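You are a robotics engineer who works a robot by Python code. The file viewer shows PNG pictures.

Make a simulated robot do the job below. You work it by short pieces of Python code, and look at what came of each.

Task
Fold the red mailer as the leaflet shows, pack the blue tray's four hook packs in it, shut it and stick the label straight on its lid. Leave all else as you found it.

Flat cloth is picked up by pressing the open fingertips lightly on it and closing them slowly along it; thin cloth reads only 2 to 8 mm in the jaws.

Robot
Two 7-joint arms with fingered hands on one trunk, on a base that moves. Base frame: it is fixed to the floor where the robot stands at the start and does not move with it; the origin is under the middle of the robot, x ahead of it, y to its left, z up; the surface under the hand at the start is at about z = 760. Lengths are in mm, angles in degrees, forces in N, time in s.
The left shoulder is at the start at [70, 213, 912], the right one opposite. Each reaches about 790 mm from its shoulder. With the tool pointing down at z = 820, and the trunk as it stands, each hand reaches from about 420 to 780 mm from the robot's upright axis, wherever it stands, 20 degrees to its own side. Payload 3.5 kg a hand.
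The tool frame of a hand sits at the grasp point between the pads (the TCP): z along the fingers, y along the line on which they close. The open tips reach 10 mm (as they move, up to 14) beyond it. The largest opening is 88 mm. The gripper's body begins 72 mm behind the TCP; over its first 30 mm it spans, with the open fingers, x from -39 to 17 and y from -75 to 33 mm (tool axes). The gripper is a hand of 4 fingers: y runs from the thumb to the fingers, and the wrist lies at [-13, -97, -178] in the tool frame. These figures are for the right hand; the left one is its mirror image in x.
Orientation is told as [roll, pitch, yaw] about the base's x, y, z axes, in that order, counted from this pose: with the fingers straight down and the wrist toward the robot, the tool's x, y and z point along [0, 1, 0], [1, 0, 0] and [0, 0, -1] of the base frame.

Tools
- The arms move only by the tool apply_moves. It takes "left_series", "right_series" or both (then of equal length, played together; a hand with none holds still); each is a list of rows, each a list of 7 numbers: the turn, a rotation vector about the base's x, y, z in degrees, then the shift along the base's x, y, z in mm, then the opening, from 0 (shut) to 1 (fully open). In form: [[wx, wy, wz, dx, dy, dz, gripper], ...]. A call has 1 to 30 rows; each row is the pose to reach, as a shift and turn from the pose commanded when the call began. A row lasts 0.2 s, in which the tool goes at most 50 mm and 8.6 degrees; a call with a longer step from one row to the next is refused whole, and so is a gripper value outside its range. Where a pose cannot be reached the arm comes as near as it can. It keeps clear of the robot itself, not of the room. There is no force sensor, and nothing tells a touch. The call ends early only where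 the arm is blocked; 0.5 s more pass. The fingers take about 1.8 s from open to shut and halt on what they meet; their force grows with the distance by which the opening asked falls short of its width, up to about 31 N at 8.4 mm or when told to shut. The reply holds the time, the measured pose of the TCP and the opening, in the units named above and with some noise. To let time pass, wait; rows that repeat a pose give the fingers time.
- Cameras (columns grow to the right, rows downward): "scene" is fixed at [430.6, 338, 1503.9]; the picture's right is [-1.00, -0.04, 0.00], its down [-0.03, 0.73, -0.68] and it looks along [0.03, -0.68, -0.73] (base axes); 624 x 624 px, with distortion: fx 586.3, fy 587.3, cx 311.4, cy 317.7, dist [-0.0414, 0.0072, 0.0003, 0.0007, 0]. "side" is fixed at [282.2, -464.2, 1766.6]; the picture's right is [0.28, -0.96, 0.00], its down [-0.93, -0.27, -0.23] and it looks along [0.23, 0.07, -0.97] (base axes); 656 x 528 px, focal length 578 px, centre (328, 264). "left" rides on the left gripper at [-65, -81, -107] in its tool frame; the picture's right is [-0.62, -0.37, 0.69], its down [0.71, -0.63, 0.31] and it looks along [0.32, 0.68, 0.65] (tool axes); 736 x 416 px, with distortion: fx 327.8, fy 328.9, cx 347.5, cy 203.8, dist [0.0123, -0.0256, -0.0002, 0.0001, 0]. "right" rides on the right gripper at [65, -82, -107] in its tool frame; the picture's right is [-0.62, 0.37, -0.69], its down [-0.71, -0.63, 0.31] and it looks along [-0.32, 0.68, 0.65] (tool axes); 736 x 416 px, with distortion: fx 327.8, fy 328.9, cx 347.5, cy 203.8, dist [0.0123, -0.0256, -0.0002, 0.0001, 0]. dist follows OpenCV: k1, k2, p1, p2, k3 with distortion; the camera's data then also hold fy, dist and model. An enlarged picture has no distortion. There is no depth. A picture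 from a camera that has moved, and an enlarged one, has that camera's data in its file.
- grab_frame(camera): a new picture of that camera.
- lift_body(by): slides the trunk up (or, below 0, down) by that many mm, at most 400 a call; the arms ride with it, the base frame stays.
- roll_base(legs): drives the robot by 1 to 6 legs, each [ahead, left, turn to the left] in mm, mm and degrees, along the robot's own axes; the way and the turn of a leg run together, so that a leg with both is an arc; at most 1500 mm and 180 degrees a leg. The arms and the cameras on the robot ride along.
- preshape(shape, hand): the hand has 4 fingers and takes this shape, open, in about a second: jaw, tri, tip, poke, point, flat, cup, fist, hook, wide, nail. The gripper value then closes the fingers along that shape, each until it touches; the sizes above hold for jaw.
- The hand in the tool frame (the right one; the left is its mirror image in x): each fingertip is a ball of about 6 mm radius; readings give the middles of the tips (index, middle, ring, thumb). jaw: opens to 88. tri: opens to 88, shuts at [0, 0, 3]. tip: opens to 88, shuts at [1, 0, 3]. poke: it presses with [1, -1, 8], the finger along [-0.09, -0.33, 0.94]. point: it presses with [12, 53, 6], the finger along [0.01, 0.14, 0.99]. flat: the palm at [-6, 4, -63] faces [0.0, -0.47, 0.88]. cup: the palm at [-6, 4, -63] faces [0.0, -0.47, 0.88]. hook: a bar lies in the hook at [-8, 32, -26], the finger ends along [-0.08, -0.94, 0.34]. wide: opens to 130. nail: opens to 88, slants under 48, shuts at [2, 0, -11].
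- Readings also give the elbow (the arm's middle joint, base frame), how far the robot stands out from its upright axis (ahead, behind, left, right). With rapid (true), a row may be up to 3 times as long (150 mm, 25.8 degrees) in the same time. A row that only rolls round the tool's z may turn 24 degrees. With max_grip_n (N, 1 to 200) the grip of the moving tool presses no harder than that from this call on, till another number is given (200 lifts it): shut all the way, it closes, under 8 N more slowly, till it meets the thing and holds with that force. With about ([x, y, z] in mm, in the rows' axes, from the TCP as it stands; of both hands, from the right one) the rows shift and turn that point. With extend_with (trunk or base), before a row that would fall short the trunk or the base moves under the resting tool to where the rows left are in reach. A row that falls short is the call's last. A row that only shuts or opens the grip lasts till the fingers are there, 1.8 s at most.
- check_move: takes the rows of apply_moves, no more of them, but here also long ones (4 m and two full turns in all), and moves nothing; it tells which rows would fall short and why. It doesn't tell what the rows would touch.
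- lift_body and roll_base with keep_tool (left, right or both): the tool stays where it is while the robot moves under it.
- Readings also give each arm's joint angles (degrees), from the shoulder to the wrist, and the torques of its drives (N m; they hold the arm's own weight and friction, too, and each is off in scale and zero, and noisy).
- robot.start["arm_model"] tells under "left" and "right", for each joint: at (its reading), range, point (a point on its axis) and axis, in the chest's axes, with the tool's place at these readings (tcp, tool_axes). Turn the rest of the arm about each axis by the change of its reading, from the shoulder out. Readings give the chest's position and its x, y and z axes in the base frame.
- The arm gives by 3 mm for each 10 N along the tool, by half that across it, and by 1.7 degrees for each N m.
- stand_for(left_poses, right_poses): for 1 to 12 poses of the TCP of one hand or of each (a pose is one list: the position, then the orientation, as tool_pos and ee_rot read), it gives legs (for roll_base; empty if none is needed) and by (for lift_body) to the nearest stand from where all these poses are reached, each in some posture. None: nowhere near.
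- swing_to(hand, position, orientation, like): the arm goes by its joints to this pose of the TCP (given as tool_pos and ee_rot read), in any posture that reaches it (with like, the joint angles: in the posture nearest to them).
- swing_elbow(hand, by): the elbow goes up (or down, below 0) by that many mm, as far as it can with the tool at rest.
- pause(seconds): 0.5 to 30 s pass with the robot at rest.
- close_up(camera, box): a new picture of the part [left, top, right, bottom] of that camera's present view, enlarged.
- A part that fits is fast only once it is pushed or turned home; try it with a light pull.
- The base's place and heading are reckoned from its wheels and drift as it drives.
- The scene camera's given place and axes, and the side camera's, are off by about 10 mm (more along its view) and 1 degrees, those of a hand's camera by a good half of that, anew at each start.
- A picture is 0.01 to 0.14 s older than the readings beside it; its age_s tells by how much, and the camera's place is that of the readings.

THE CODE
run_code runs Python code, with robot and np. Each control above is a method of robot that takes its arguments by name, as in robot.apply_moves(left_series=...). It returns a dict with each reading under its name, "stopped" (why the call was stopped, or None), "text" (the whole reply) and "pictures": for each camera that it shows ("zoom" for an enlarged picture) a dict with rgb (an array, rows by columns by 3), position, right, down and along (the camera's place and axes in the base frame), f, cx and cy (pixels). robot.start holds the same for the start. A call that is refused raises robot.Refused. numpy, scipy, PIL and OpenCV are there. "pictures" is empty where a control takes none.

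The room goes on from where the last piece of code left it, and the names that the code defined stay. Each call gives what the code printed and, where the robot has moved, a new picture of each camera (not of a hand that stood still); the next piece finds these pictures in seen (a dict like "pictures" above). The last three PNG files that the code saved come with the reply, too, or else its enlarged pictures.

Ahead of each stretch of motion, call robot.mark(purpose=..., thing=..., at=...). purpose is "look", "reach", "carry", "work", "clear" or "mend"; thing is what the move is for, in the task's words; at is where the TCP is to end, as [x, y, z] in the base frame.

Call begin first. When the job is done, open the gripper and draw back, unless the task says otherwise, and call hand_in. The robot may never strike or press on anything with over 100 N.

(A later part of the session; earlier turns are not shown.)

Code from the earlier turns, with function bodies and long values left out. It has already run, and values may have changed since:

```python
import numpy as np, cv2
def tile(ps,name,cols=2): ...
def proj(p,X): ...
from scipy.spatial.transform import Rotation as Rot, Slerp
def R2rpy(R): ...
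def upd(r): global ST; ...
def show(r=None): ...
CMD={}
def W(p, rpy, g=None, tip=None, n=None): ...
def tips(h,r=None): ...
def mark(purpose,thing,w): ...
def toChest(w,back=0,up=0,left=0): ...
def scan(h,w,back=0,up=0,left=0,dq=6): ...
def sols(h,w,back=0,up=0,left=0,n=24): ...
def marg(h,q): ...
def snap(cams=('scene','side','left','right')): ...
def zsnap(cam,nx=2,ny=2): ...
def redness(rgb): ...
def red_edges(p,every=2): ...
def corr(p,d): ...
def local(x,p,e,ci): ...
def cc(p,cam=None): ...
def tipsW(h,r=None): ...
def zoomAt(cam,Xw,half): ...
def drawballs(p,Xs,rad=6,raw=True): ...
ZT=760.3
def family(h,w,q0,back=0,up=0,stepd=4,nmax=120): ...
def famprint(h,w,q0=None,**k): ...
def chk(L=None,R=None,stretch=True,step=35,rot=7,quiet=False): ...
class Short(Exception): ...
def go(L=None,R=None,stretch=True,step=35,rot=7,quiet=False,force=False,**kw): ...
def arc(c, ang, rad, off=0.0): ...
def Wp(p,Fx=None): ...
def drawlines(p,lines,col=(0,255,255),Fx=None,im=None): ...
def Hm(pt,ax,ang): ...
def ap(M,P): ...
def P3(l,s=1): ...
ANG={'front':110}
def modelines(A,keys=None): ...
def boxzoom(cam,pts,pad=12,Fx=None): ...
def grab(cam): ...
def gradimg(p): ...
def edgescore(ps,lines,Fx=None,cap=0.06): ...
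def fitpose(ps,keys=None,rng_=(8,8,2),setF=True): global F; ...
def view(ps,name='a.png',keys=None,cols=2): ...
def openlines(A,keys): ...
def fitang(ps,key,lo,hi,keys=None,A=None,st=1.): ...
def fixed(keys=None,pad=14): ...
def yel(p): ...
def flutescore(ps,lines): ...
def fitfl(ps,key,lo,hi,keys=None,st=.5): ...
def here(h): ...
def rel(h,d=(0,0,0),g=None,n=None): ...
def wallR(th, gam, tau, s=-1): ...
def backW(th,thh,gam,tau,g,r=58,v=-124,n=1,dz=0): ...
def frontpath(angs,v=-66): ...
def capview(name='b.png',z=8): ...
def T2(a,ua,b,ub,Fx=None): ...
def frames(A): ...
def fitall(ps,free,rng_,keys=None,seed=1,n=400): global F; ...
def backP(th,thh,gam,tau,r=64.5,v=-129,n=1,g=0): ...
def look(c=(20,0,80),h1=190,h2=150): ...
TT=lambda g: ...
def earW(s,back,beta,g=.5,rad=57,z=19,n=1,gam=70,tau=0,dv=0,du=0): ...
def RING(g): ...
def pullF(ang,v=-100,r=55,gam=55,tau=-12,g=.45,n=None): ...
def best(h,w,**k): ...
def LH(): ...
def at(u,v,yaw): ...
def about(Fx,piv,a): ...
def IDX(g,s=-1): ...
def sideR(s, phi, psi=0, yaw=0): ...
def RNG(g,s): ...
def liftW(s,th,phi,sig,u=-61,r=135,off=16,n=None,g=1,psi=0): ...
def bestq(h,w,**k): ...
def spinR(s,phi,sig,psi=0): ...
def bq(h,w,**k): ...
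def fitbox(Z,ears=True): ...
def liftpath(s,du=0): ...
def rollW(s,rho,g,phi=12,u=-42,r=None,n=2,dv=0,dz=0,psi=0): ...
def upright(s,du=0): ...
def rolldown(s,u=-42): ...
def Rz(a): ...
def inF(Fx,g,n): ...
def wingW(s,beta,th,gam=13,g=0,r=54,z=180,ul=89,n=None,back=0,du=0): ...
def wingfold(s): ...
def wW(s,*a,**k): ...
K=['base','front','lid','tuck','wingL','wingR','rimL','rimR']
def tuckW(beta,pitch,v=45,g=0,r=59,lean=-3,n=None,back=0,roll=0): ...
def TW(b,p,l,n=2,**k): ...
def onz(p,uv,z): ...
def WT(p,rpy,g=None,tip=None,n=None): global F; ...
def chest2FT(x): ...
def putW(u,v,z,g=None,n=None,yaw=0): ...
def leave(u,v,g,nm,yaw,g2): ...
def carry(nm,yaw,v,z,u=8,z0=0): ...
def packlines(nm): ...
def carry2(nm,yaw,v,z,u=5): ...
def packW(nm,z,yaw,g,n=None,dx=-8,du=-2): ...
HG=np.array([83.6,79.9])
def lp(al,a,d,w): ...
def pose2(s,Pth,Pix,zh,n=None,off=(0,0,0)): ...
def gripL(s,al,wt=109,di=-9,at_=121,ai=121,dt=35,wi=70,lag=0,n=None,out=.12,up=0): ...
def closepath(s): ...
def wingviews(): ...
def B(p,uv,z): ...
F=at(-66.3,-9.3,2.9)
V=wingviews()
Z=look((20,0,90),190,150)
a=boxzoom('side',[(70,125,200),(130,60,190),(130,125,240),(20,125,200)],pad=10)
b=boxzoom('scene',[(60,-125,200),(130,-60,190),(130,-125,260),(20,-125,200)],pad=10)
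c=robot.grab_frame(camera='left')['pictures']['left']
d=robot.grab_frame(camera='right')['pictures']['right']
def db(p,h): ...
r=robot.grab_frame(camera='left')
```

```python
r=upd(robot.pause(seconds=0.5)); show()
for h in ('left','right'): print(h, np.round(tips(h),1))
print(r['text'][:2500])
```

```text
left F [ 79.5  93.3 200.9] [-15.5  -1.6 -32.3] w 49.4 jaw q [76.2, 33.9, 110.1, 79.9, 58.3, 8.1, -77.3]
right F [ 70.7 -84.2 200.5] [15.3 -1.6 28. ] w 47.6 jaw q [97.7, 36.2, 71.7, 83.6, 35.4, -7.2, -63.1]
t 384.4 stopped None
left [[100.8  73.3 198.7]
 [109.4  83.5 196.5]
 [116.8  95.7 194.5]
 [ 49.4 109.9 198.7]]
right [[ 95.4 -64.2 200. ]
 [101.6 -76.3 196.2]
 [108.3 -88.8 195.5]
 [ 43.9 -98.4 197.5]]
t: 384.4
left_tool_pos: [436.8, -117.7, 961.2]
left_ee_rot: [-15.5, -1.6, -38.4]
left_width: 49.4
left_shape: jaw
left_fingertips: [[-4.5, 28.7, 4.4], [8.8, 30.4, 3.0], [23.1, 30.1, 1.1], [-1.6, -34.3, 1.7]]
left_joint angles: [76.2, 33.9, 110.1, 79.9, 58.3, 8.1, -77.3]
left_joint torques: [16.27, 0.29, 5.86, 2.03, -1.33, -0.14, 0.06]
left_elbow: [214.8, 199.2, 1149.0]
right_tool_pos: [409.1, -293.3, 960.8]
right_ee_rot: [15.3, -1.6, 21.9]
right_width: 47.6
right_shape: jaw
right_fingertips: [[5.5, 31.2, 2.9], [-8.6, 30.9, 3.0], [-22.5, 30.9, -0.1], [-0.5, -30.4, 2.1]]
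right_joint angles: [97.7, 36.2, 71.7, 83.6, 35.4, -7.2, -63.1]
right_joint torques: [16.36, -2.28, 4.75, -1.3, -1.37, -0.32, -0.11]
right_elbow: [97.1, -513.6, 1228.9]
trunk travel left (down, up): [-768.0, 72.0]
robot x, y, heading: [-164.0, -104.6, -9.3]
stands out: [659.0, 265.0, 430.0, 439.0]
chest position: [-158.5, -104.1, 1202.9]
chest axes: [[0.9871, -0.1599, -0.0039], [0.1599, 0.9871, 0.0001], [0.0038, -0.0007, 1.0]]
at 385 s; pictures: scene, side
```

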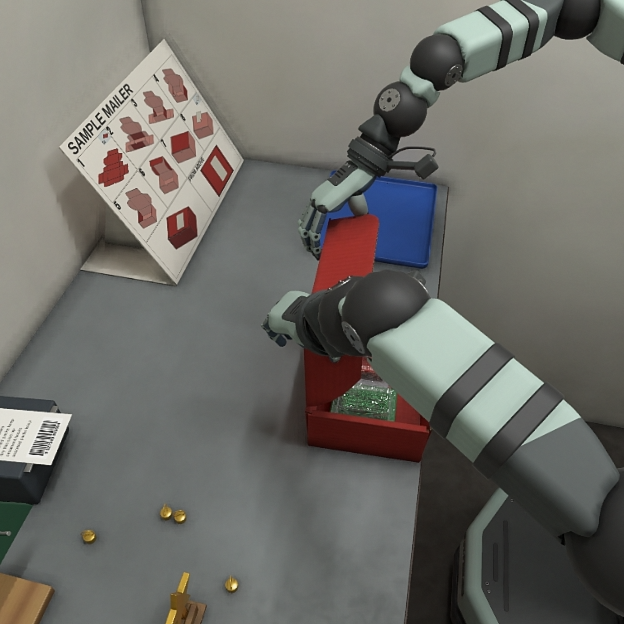

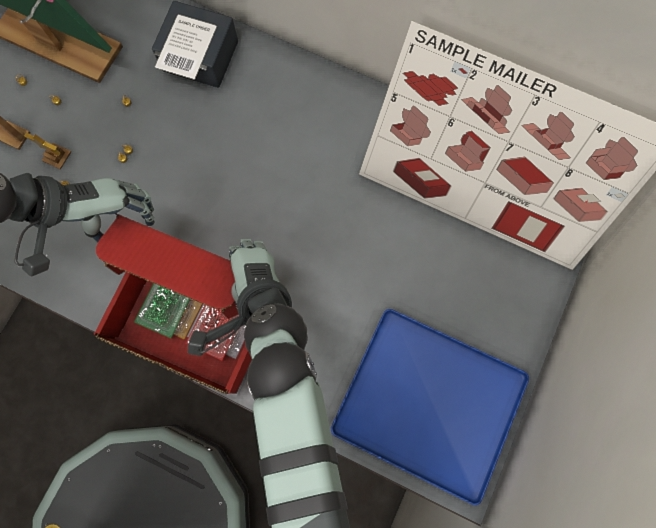

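```python
C0={h:[np.array(CMD[h][0]),np.array(CMD[h][1]),CMD[h][2]] for h in CMD}
F0=F
def hinge(h,al,da=0,dd=0,dw=0,g=None,n=None,lag=0):
    # rigid turn of the hand about the lid hinge; da along the lid, dd into the box, dw outward
    s=1 if h=='left' else -1
    p,R,g0=C0[h]
    pl=F0.l(p)-[0,0,ZT]; Rl=F0.R.T@R
    H=np.array([HG[0],0,HG[1]])
    Q=Rot.from_rotvec([0,-np.radians(92-al),0]).as_matrix()
    t=np.radians(al); ea=np.array([-np.cos(t),0,np.sin(t)]); ed=np.array([-np.sin(t),0,-np.cos(t)])
    P=H+Q@(pl-H)+da*ea+dd*ed+np.array([0,s*dw,0])
    Q2=Rot.from_rotvec([0,-np.radians(92-al-lag),0]).as_matrix()
    return W(P,Q2@Rl,g0 if g is None else g,n=n)
pathL=[hinge('left',86,-2,1.5,0,n=3),hinge('left',79,-3,3,-.5,n=2),hinge('left',72,-3,4,-1,n=2),hinge('left',65,-3,4,-1,n=2)]
pathR=[hinge('right',86,-2,.5,0,n=3),hinge('right',79,-3,1,0,n=2),hinge('right',72,-3,1,0,n=2),hinge('right',65,-3,1,0,n=2)]
chk(pathL,pathR)
L2=[hinge('left',al,-3,4,-1,n=2) for al in (58,51,44,38)]; R2=[hinge('right',al,-3,1,0,n=2) for al in (58,51,44,38)]
chk(pathL+L2,pathR+R2)
```

```text
9 rows: every row is in reach
17 rows: every row is in reach
at 385 s; pictures: scene, side
```

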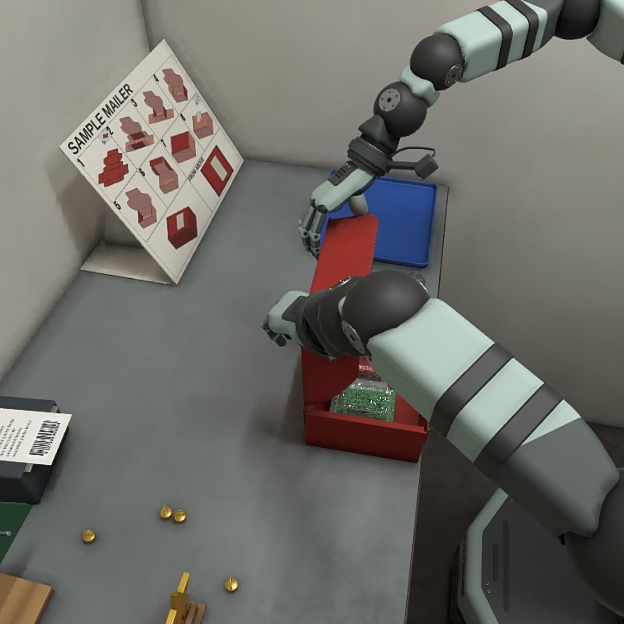

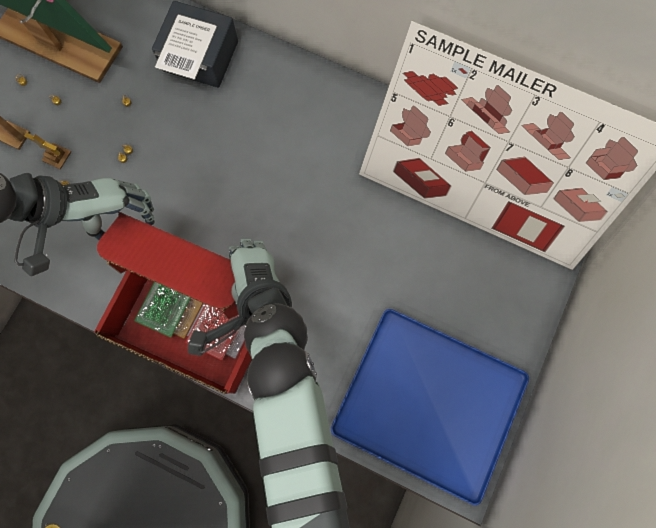

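```python
V=wingviews()
tile([drawlines(p,modelines(ANG,K)) for p in V],'a.png')
```

```text
at 385 s; pictures: a.png
```

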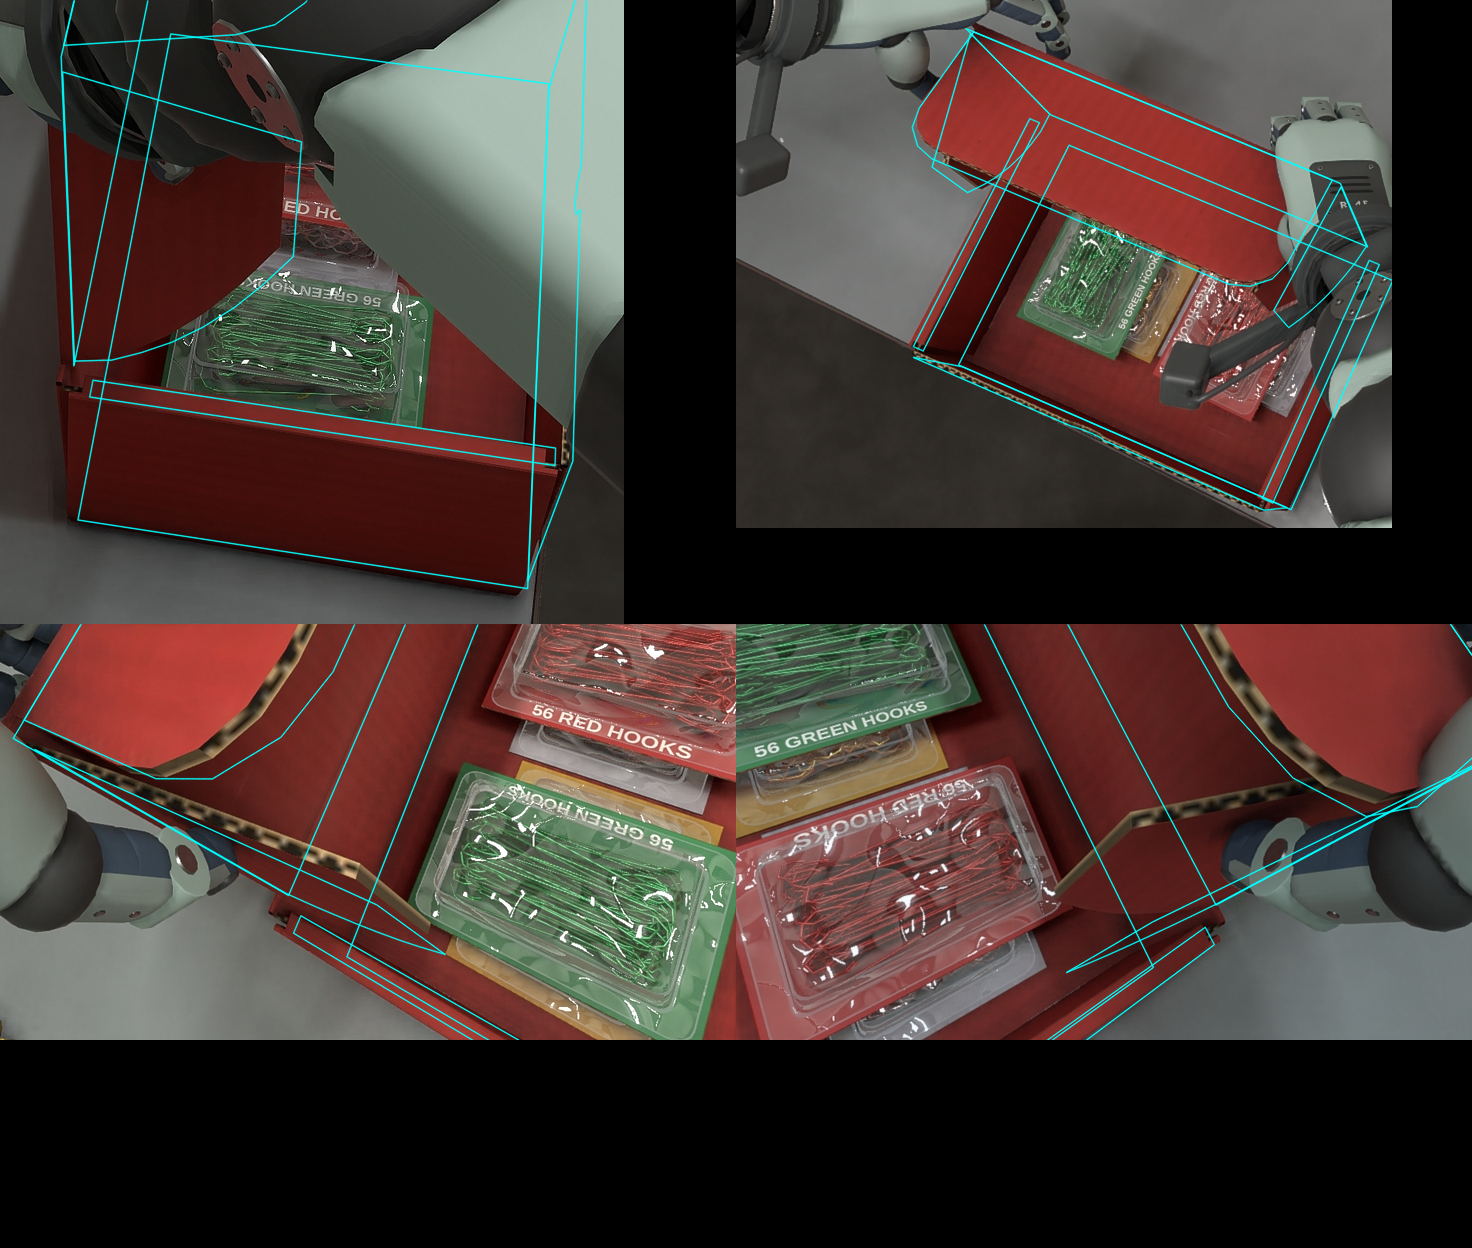

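```python
F0=F=at(-65,-9,2.2)
pathL=[hinge('left',86,-2,1,0,n=3),hinge('left',79,-3,2,0,n=2),hinge('left',72,-3,2,0,n=2),hinge('left',65,-3,2,0,n=2)]
pathR=[hinge('right',86,-2,.5,0,n=3),hinge('right',79,-3,1,0,n=2),hinge('right',72,-3,1,0,n=2),hinge('right',65,-3,1,0,n=2)]
mark('work','lid of the red mailer',pathR[-1])
go(pathL,pathR)
for h in ('left','right'): print(h, np.round(tips(h),1))
ANG['lid']=28; ANG['wingL']=98; ANG['wingR']=112
V=wingviews()
tile([drawlines(p,modelines(ANG,K)) for p in V],'a.png')
tile(V,'b.png')
```

```text
left F [ 21.9  96.4 181.8] [ -0.3 -24.4 -35. ] w 48.5 jaw q [57.0, 50.7, 107.4, 114.5, 20.6, 33.9, -98.5]
right F [ 16.3 -84.1 179.5] [  1.  -25.3  31.7] w 39.4 jaw q [86.2, 52.8, 67.3, 113.7, 2.0, 26.6, -89.3]
t 387.5 stopped None
err {'left': ([-1.4, 2.6, -0.2], 0.3), 'right': ([-0.5, 2.1, 0.9], 0.3)}
left [[4.220e+01 7.670e+01 1.897e+02]
 [5.070e+01 8.700e+01 1.916e+02]
 [5.800e+01 9.930e+01 1.931e+02]
 [1.000e-01 1.119e+02 1.667e+02]]
right [[ 34.9 -66.7 187.7]
 [ 40.8 -78.3 187. ]
 [ 43.9 -94.1 187.8]
 [ -3.3 -97.6 164.9]]
at 387 s; pictures: scene, right, left, side, a.png, b.png
```

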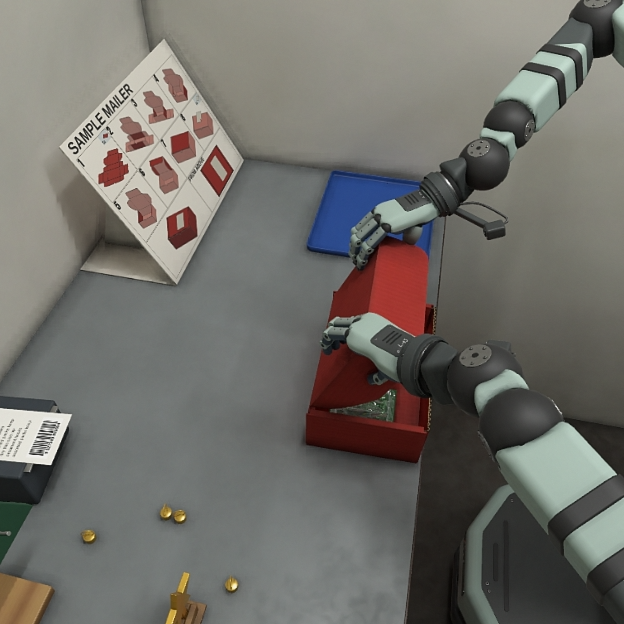

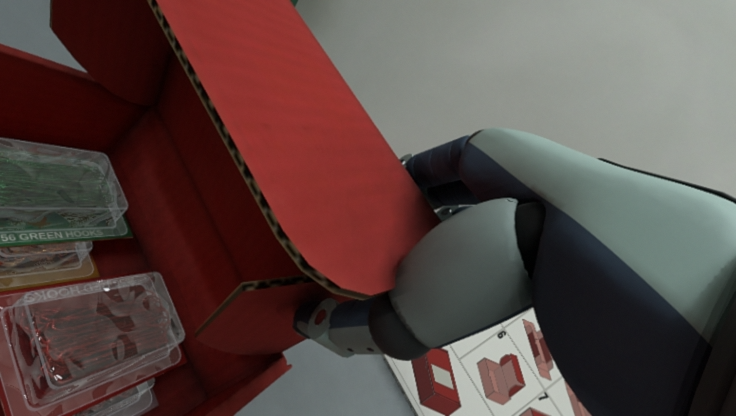

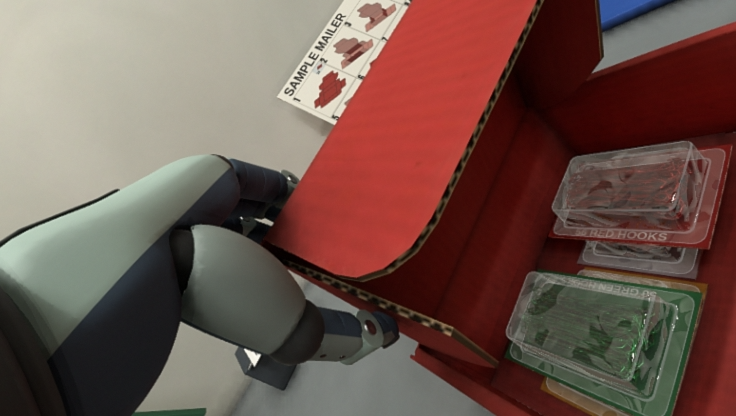

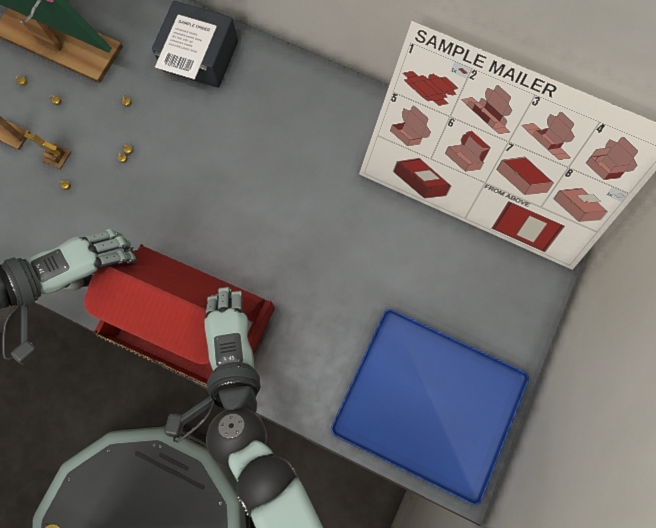

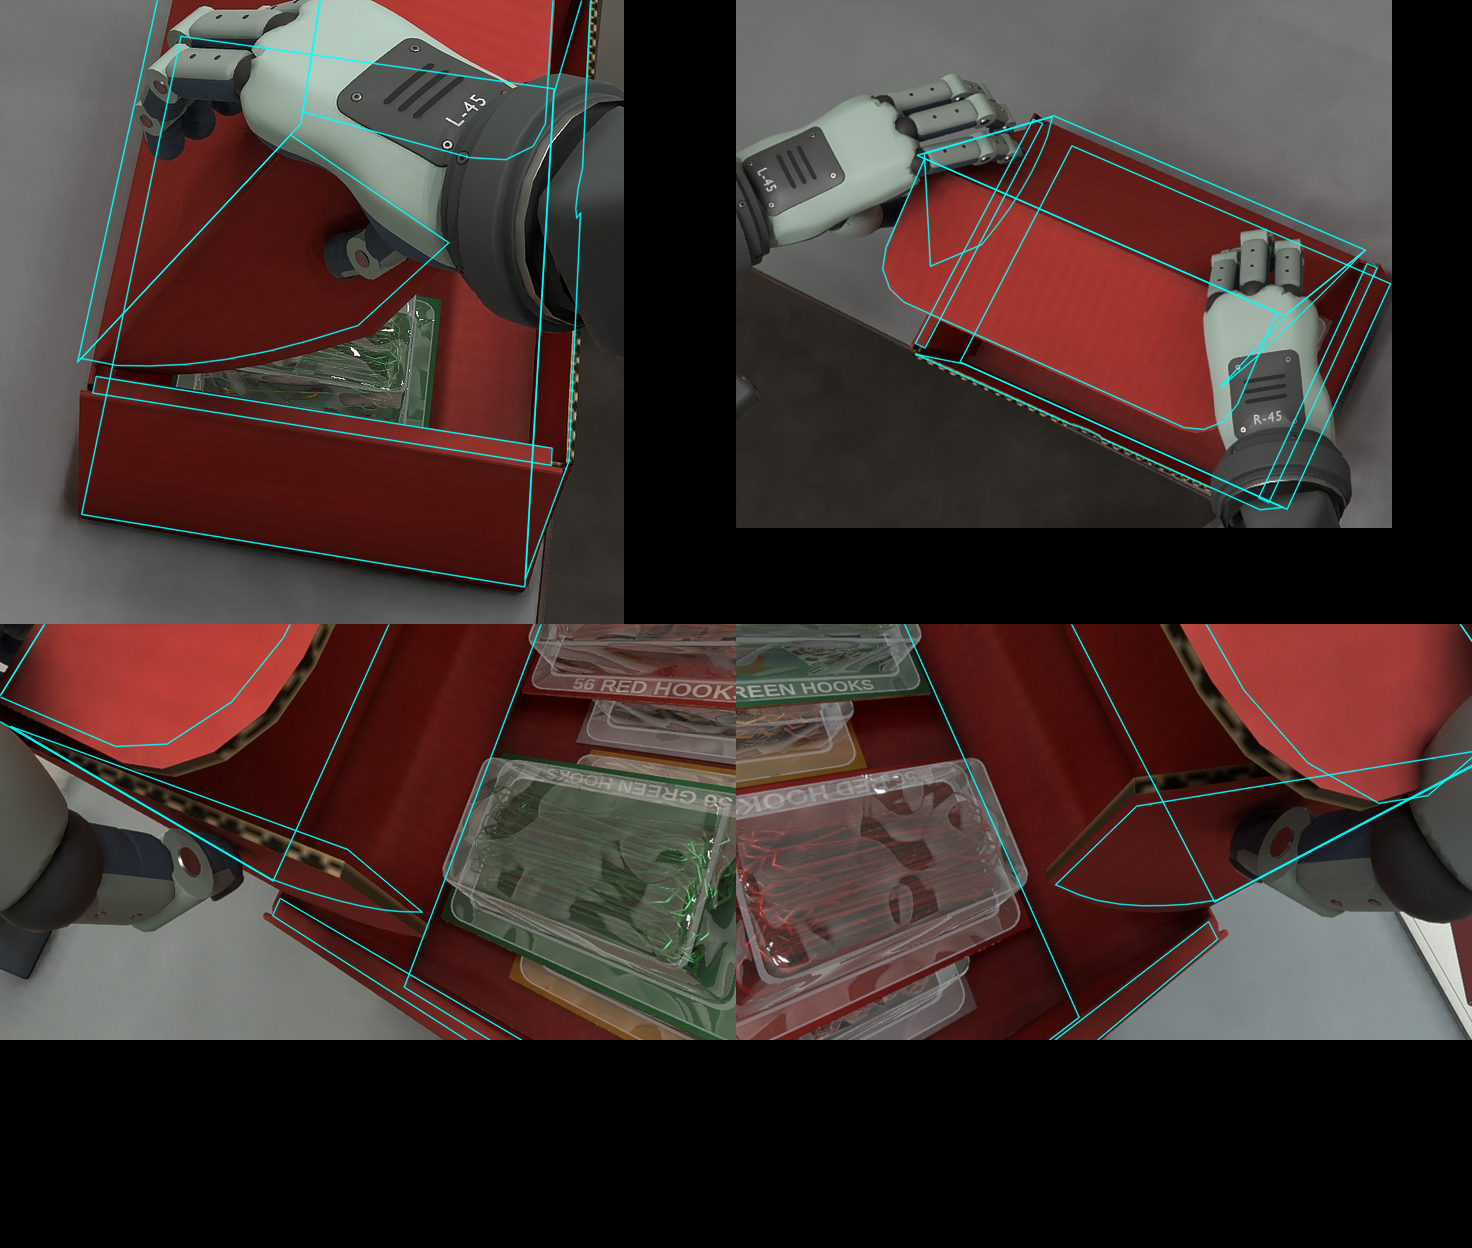

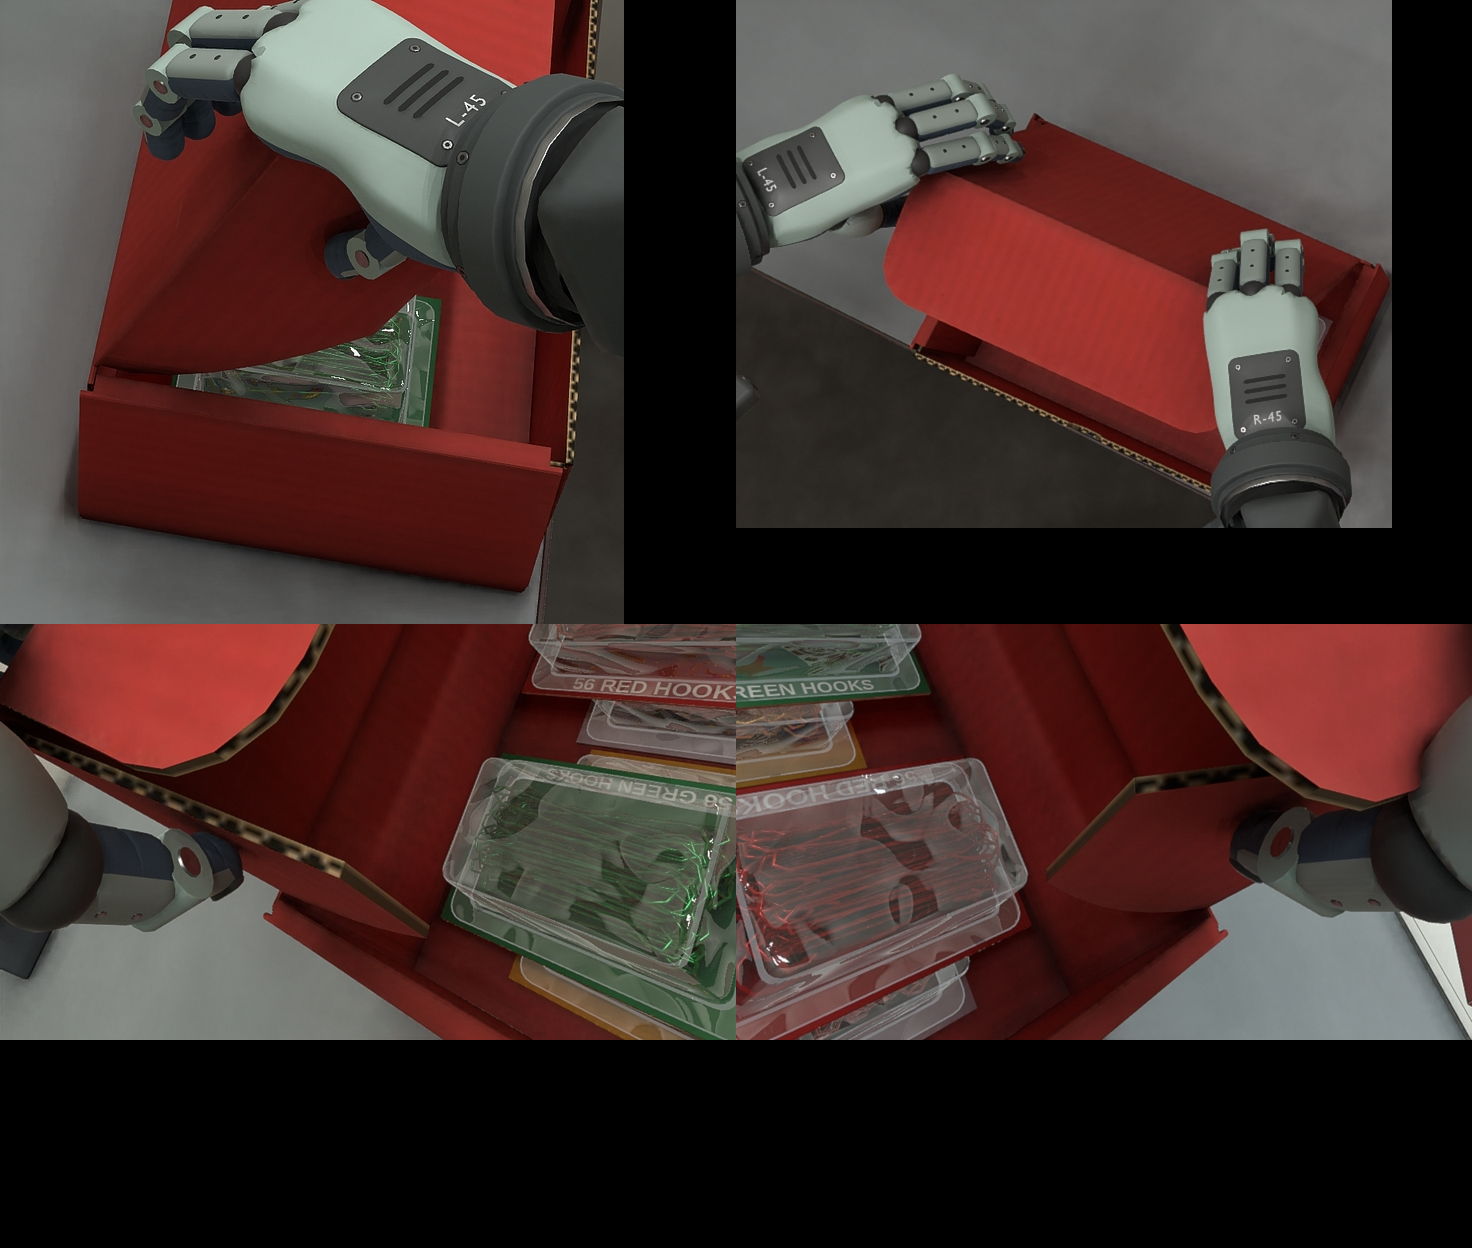

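```python
HG=(79.0,79.9)
def campos(h,w):
    return (F.l(w['p']+w['R']@np.array([-65 if h=='left' else 65,-81,-107]))-[0,0,ZT]).round(0)
def pt(w,t): return (F.l(w['p']+w['R']@np.array(t,float))-[0,0,ZT]).round(1)
def ad(P,al):
    t=np.radians(al); q=np.array([P[0]-HG[0],P[2]-HG[1]])
    return np.round([q@[-np.cos(t),np.sin(t)],q@[-np.sin(t),-np.cos(t)],P[1]],1)
for h,s,w in (('left',1,pathL[-1]),('right',-1,pathR[-1])):
    print(h,'idx',ad(pt(w,IDX(w['g'],s)),65),'thumb',ad(pt(w,TT(w['g'])),65),'cam',campos(h,w))
C1={h:[np.array(CMD[h][0]),np.array(CMD[h][1]),CMD[h][2]] for h in CMD}
def hinge2(h,al,g=None,lag=0,da=0,dd=0,dw=0,n=None):
    s=1 if h=='left' else -1
    p,R,g0=C1[h]; g=g0 if g is None else g
    ix=F.l(p+R@np.array(IDX(g0,s),float))-[0,0,ZT]; a,d,w=ad(ix,65)
    Q=Rot.from_rotvec([0,-np.radians(65-al-lag),0]).as_matrix()
    return W(lp(al,a+da,d+dd,w+s*dw),Q@F.R.T@R,g,tip=IDX(g,s),n=n)
PL=[hinge2('left',58,n=2),hinge2('left',52,n=2),hinge2('left',46,n=2),hinge2('left',40,g=.78,lag=8,dd=1,n=2),hinge2('left',35,g=1,lag=18,dd=2,n=2)]
PR=[hinge2('right',58,n=2),hinge2('right',52,n=2),hinge2('right',46,n=2),hinge2('right',40,g=.78,lag=8,dw=6,n=2),hinge2('right',35,g=1,lag=18,dw=12,dd=-8,n=2)]
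for h,s,P in (('left',1,PL),('right',-1,PR)):
    for w,al in zip(P,(58,52,46,40,35)):
        print(h,al,'idx',ad(pt(w,IDX(w['g'],s)),al),'ring',ad(pt(w,RNG(w['g'],s)),al),'thumb',ad(pt(w,TT(w['g'])),al),pt(w,TT(w['g'])),'cam',campos(h,w))
chk(PL,PR)
```

```text
left idx [116.2 -15.1  73.3] thumb [112.2  33.2 109.2] cam [-111.  109.  246.]
right idx [115.9  -9.6 -66.5] thumb [ 111.9   42.1 -100.6] cam [-118.  -96.  242.]
left 58 idx [116.2 -15.2  73.3] ring [112.2 -30.   96.9] thumb [112.2  33.2 109.1] [ -8.6 109.1 157.5] cam [-129.  109.  221.]
left 52 idx [116.2 -15.2  73.3] ring [112.3 -30.1  96.9] thumb [112.2  33.2 109.1] [-16.2 109.1 147.9] cam [-143.  109.  199.]
left 46 idx [116.2 -15.2  73.3] ring [112.3 -30.   96.9] thumb [112.2  33.1 109.1] [-22.8 109.1 137.6] cam [-154.  109.  175.]
left 40 idx [116.2 -14.2  73.3] ring [110.2 -28.4  96.9] thumb [120.3  52.1 120.1] [-46.6 120.1 117.3] cam [-170.  114.  166.]
left 35 idx [116.2 -13.2  73.3] ring [107.9 -26.1  96.9] thumb [135.7  67.4 130.3] [-70.8 130.3 102.5] cam [-184.  119.  167.]
right 58 idx [116.   -9.6 -66.5] ring [112.2 -23.2 -90.9] thumb [ 111.9   42.1 -100.6] [ -16.  -100.6  152.5] cam [-136.  -96.  217.]
right 52 idx [116.   -9.5 -66.5] ring [112.2 -23.2 -90.9] thumb [ 112.    42.1 -100.6] [ -23.1 -100.6  142.2] cam [-149.  -96.  193.]
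right 46 idx [116.   -9.6 -66.5] ring [112.1 -23.2 -90.9] thumb [ 111.9   42.1 -100.6] [ -29.  -100.6  131.2] cam [-160.  -96.  169.]
right 40 idx [116.   -9.6 -72.5] ring [110.3 -22.6 -96.9] thumb [ 120.3   59.  -115.9] [ -51.1 -115.9  112. ] cam [-175. -106.  160.]
right 35 idx [116.  -17.7 -78.5] ring [ 108.2  -29.3 -102.9] thumb [ 136.2   65.7 -131.1] [ -70.3 -131.1  104.2] cam [-183. -117.  169.]
10 rows: every row is in reach
at 387 s; pictures: scene, side
```

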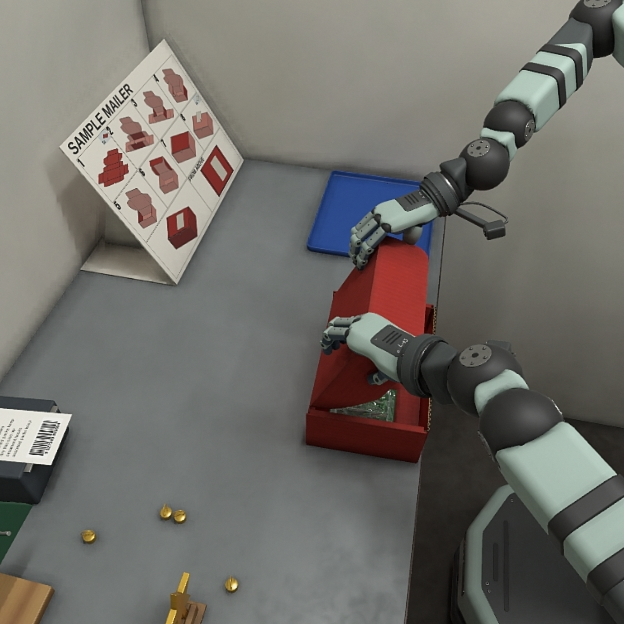

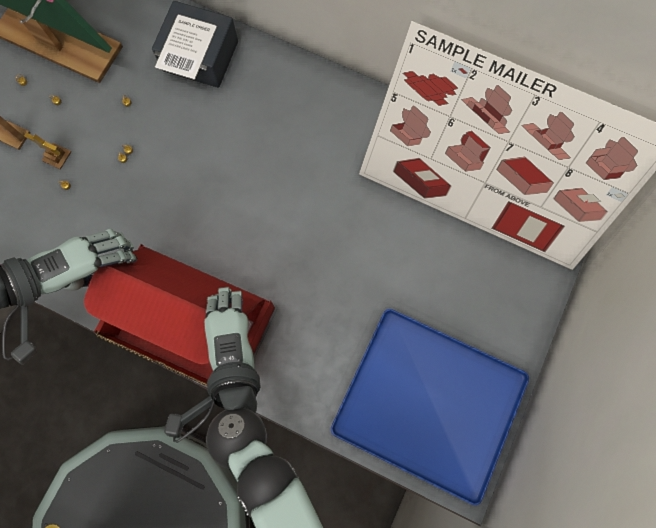

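```python
PL=[hinge2('left',58,dd=1,n=2),hinge2('left',52,dd=3,n=2),hinge2('left',46,dd=4,n=2),hinge2('left',40,g=.78,lag=8,dd=6,n=2),hinge2('left',35,g=1,lag=18,dd=8,n=2)]
PR=[hinge2('right',58,n=2),hinge2('right',52,n=2),hinge2('right',46,n=2),hinge2('right',40,g=.78,lag=8,dw=4,dd=1,n=2),hinge2('right',35,g=1,lag=18,dw=8,dd=1,n=2)]
mark('work','lid of the red mailer',PR[-1])
go(PL,PR)
for h in ('left','right'): print(h, [ad(t,35).tolist() for t in tips(h)])
ANG['lid']=54; ANG['back']=91; ANG['wingL']=89; ANG['wingR']=90
Z=look((0,0,80),150,125)
view(Z,'a.png',keys=K); tile(Z,'b.png')
```

```text
left F [-44.6 106.6 128.8] [  7.8 -34.3 -39.1] w 80.9 jaw q [36.7, 54.7, 97.1, 122.1, -25.1, 32.0, -138.3]
right F [ -41.6 -101.   126.3] [ -6.7 -35.2  35.7] w 75.2 jaw q [67.6, 57.2, 59.3, 118.3, -36.4, 25.5, -124.0]
t 390.0 stopped None
err {'left': ([-1.7, 2.3, 1.3], 0.5), 'right': ([1.5, 2.4, -1.3], 0.1)}
left [[119.9, -9.0, 75.8], [112.9, -11.2, 88.1], [109.8, -19.3, 101.2], [137.3, 72.1, 131.4]]
right [[114.8, -5.0, -74.6], [109.3, -5.8, -88.6], [108.1, -11.4, -101.3], [131.3, 69.4, -121.3]]
at 390 s; pictures: scene, right, left, side, a.png, b.png
```

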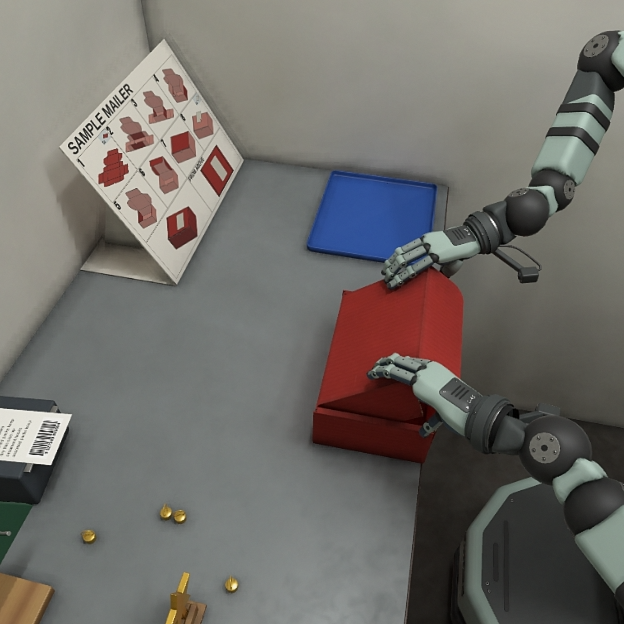

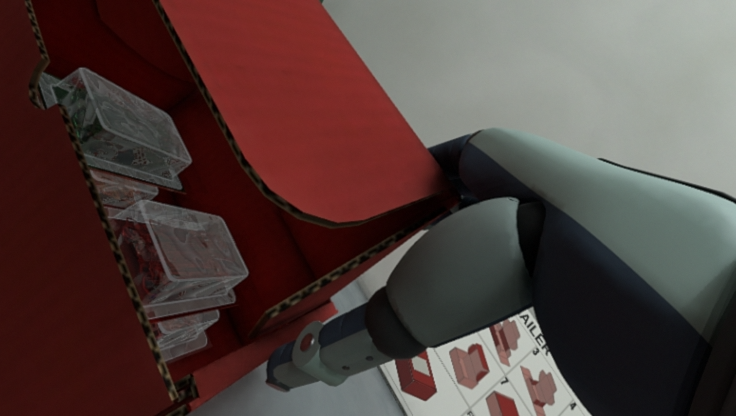

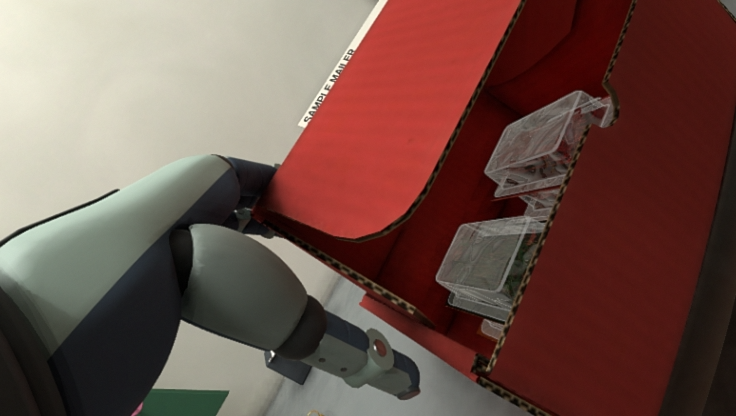

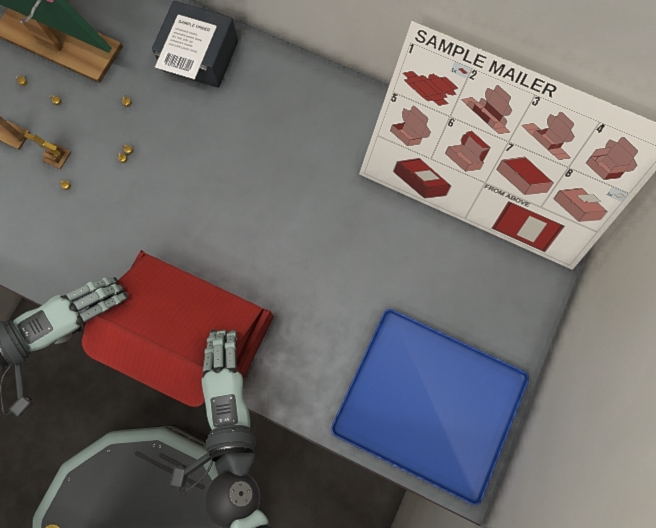

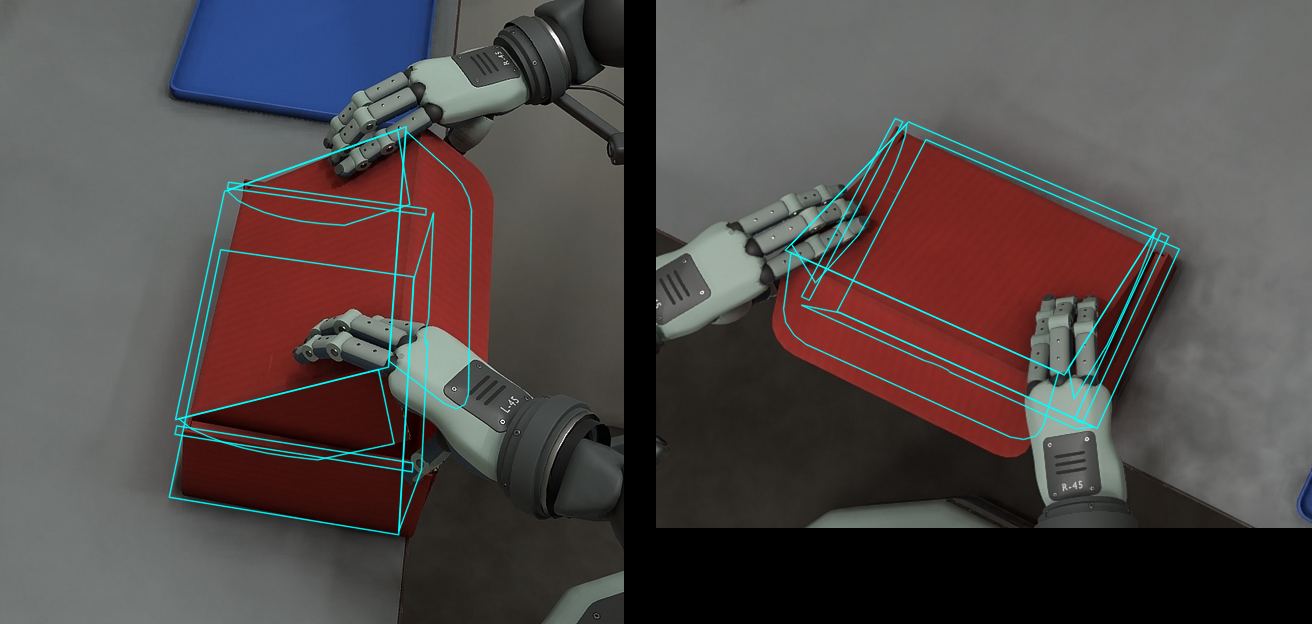

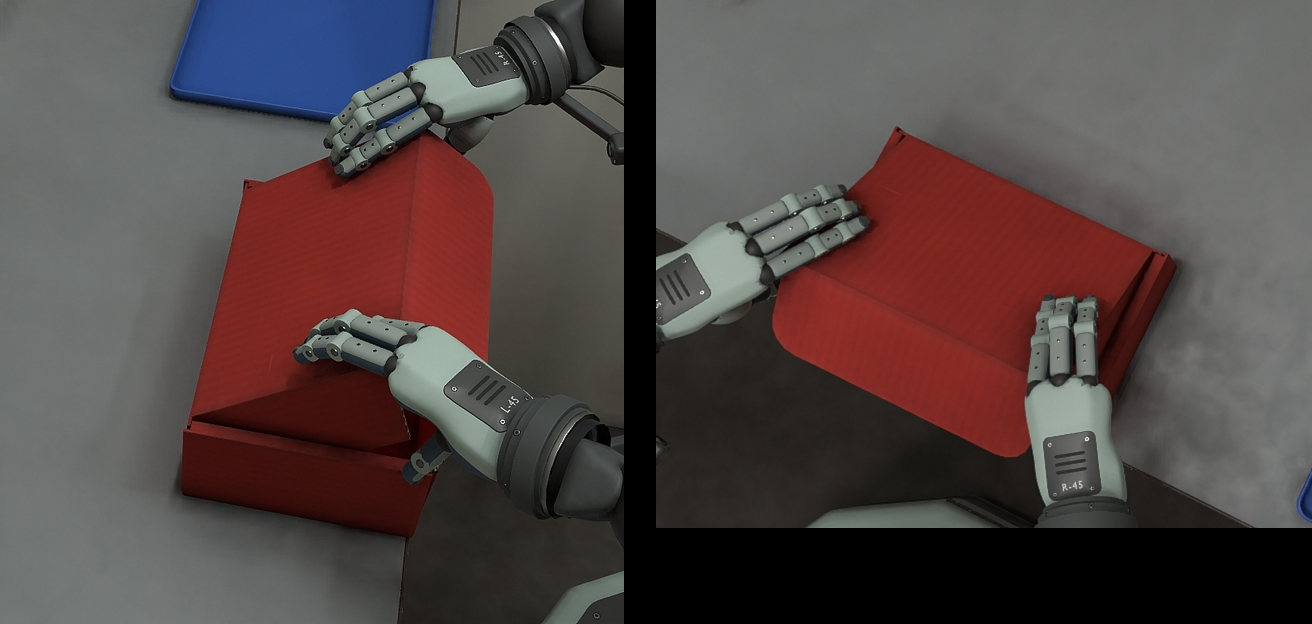

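```python
F=at(-78,-10,1.5); ANG['lid']=52; ANG['tuck']=72
c=robot.grab_frame(camera='left')['pictures']['left']; c['cam']='left'
d=robot.grab_frame(camera='right')['pictures']['right']; d['cam']='right'
KK=['base','lid','tuck','rimL','rimR','sideL','wingL']
fitall(Z,['u','v','yaw','lid','tuck'],[4,4,1.5,4,6],keys=KK,n=300)
view(Z+[c,d],'a.png',keys=K+['sideL'])
```

```text
{'lid': np.float64(50.9), 'tuck': np.float64(72.5)} score 1340 table frame [-76.6 -11.4] 0.57
at 390 s; pictures: a.png
```

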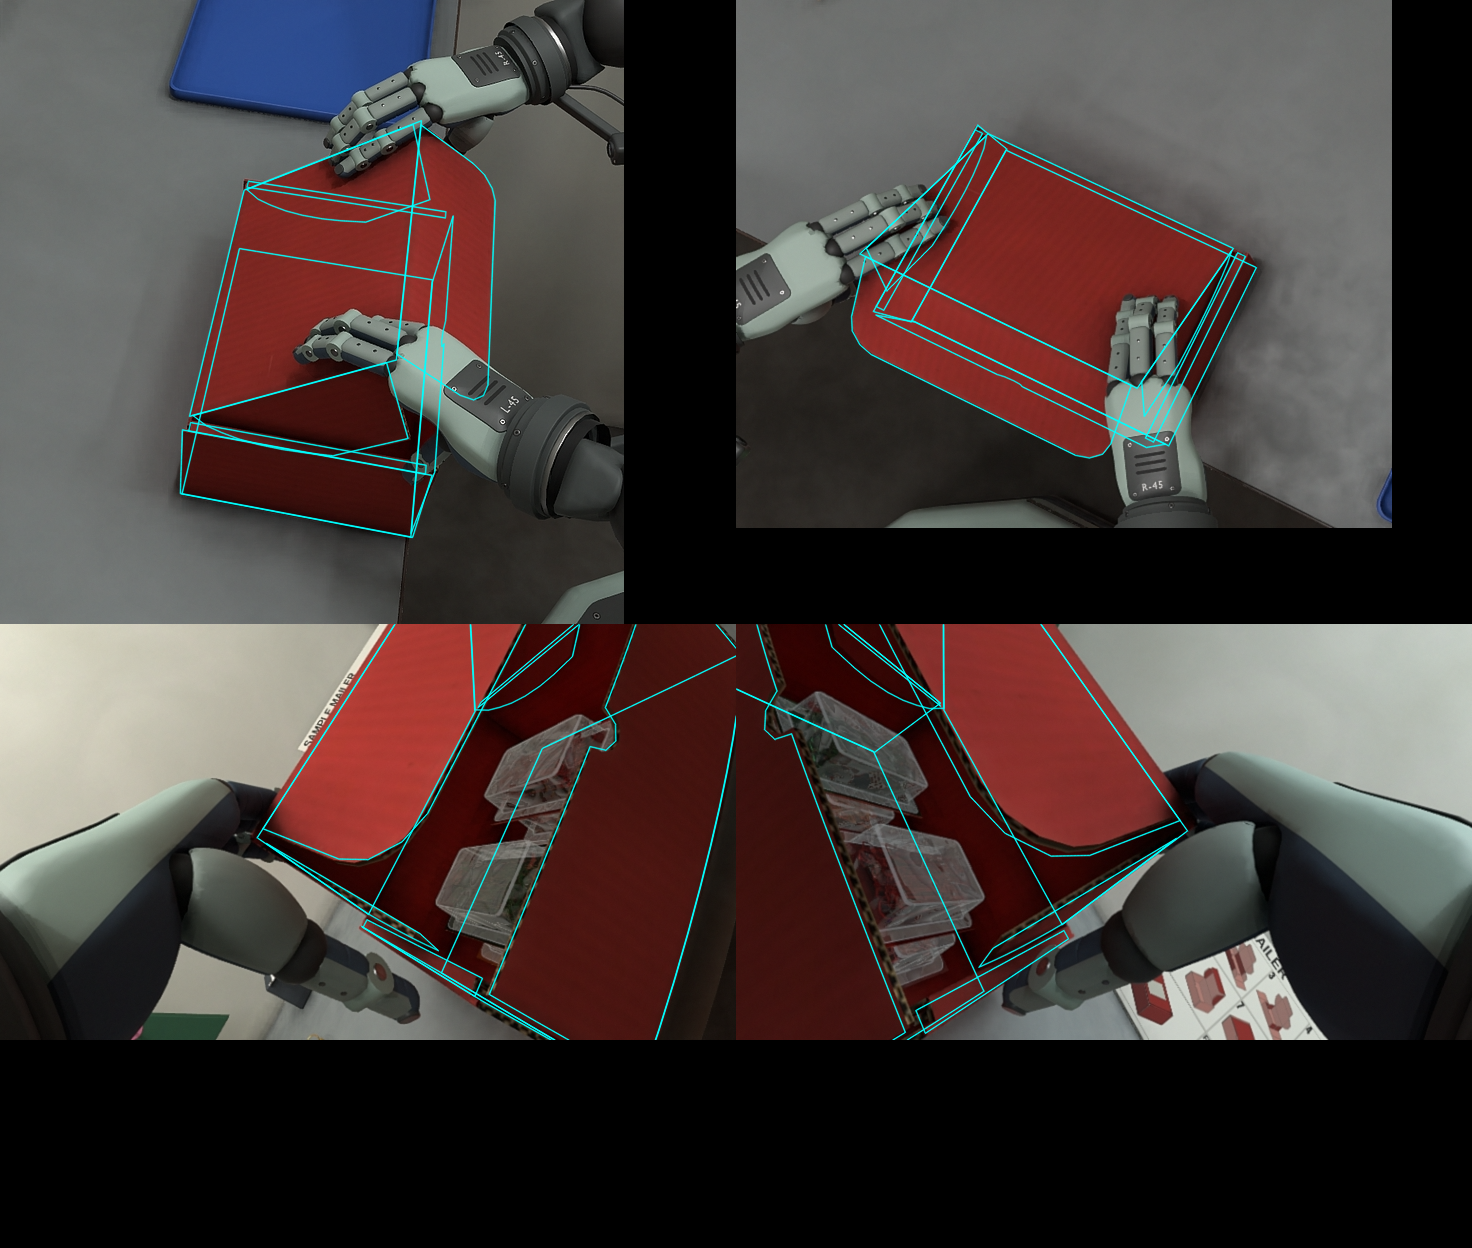

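```python
HG=(78.3,79.9)
for h in ('left','right'): print(h, [ad(t,38).tolist() for t in tips(h)], here(h))
def tuckR(al,a,d,tilt,w=-5,du=0,n=None,g=1):
    return W(lp(al,a,d,w)+[du,0,0],[0,al-tilt,0],g,tip=TT(g),n=n)
R1=[rel('right',(-4,-10,42),n=2), tuckR(38,186,8,36,w=-15), tuckR(38,182,30,30,n=2), tuckR(37.5,181,40,28.5,n=2)]
for w in R1: print('idx',ad(pt(w,IDX(1,-1)),38),'ring',ad(pt(w,RNG(1,-1)),38),'thumb',ad(pt(w,TT(1)),38),campos('right',w))
chk(None,R1)
def stopL(u,z,v=25,phi=-15,psi=0,n=None): return W((u,v,z),sideR(1,phi,psi),1,n=n)
L1=[rel('left',(0,10,45),n=2), W((45,115,175),Rot.from_matrix(sideR(1,-5,10,20)).as_matrix(),1), stopL(112,115,45), stopL(108,45,25,n=3)]
for w in L1: print('idx',pt(w,IDX(1,1)),'ring',pt(w,RNG(1,1)),'thumb',pt(w,TT(1)),campos('left',w),R2rpy(F.R.T@w['R']))
chk(L1,None)
for w in (R1[-1],): print(bq('right',w))
print(bq('left',L1[-1]))
```

```text
left [[112.3, -8.9, 77.7], [105.7, -11.2, 90.2], [103.3, -19.3, 103.5], [126.6, 73.9, 131.5]] (array([-34.25098345, 105.36550186, 127.48948093]), array([  8.27876702, -34.07430159, -37.61643342]))
right [[103.6, -7.8, -72.6], [97.8, -9.2, -86.4], [96.6, -15.0, -99.1], [115.0, 66.5, -120.9]] (array([ -28.60886719, -102.27586037,  127.58429683]), array([ -6.7986273 , -35.18868907,  37.54731521]))
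idx [134.  -42.  -82.5] ring [ 126.2  -54.6 -106.4] thumb [ 148.7   41.3 -136.9] [-177. -126.  203.]
idx [104.1 -50.3 -10. ] ring [105.9 -52.7 -38. ] thumb [186.   8. -15.] [-100.   50.  298.]
idx [ 94.4 -19.4  -0. ] ring [ 96. -22. -28.] thumb [182.  30.  -5.] [-99.  60. 280.]
idx [92.2 -6.3 -0. ] ring [ 93.7  -8.9 -28. ] thumb [180.6  41.5  -5. ] [-103.   60.  271.]
14 rows: every row is in reach
idx [ -2.6  85.2 197.4] ring [ 11.  109.2 203.2] thumb [-66.3 140.4 142.6] [-179.  126.  207.] [  8.27876702 -34.07430159 -37.61643342]
idx [ 57.1  66.5 181.2] ring [ 83.5  76.2 181.7] thumb [ 27.9 161.3 164.3] [-41. 189. 271.] [ -5. -10. -70.]
idx [106.4  -5.  113.4] ring [134.2  -5.  109. ] thumb [111.5  95.5 113.1] [ 77. 126. 235.] [-15.   0. -90.]
idx [102.4 -25.   43.4] ring [130.2 -25.   39. ] thumb [107.5  75.5  43.1] [ 73. 106. 165.] [-15.   0. -90.]
16 rows: left hand would fall short: row 13, 14, 15, 16 (row 13: the arm is stretched; short by 27.0 mm and 6.0 degrees; no clear posture reaches the last pose from here; it does with the base 100.0 mm ahead and 0.0 to the left and the trunk moved by -150.0; with extend_with the robot looks for a place from which the rows are in reach)
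 17
  -
at 390 s; pictures: scene, side
```

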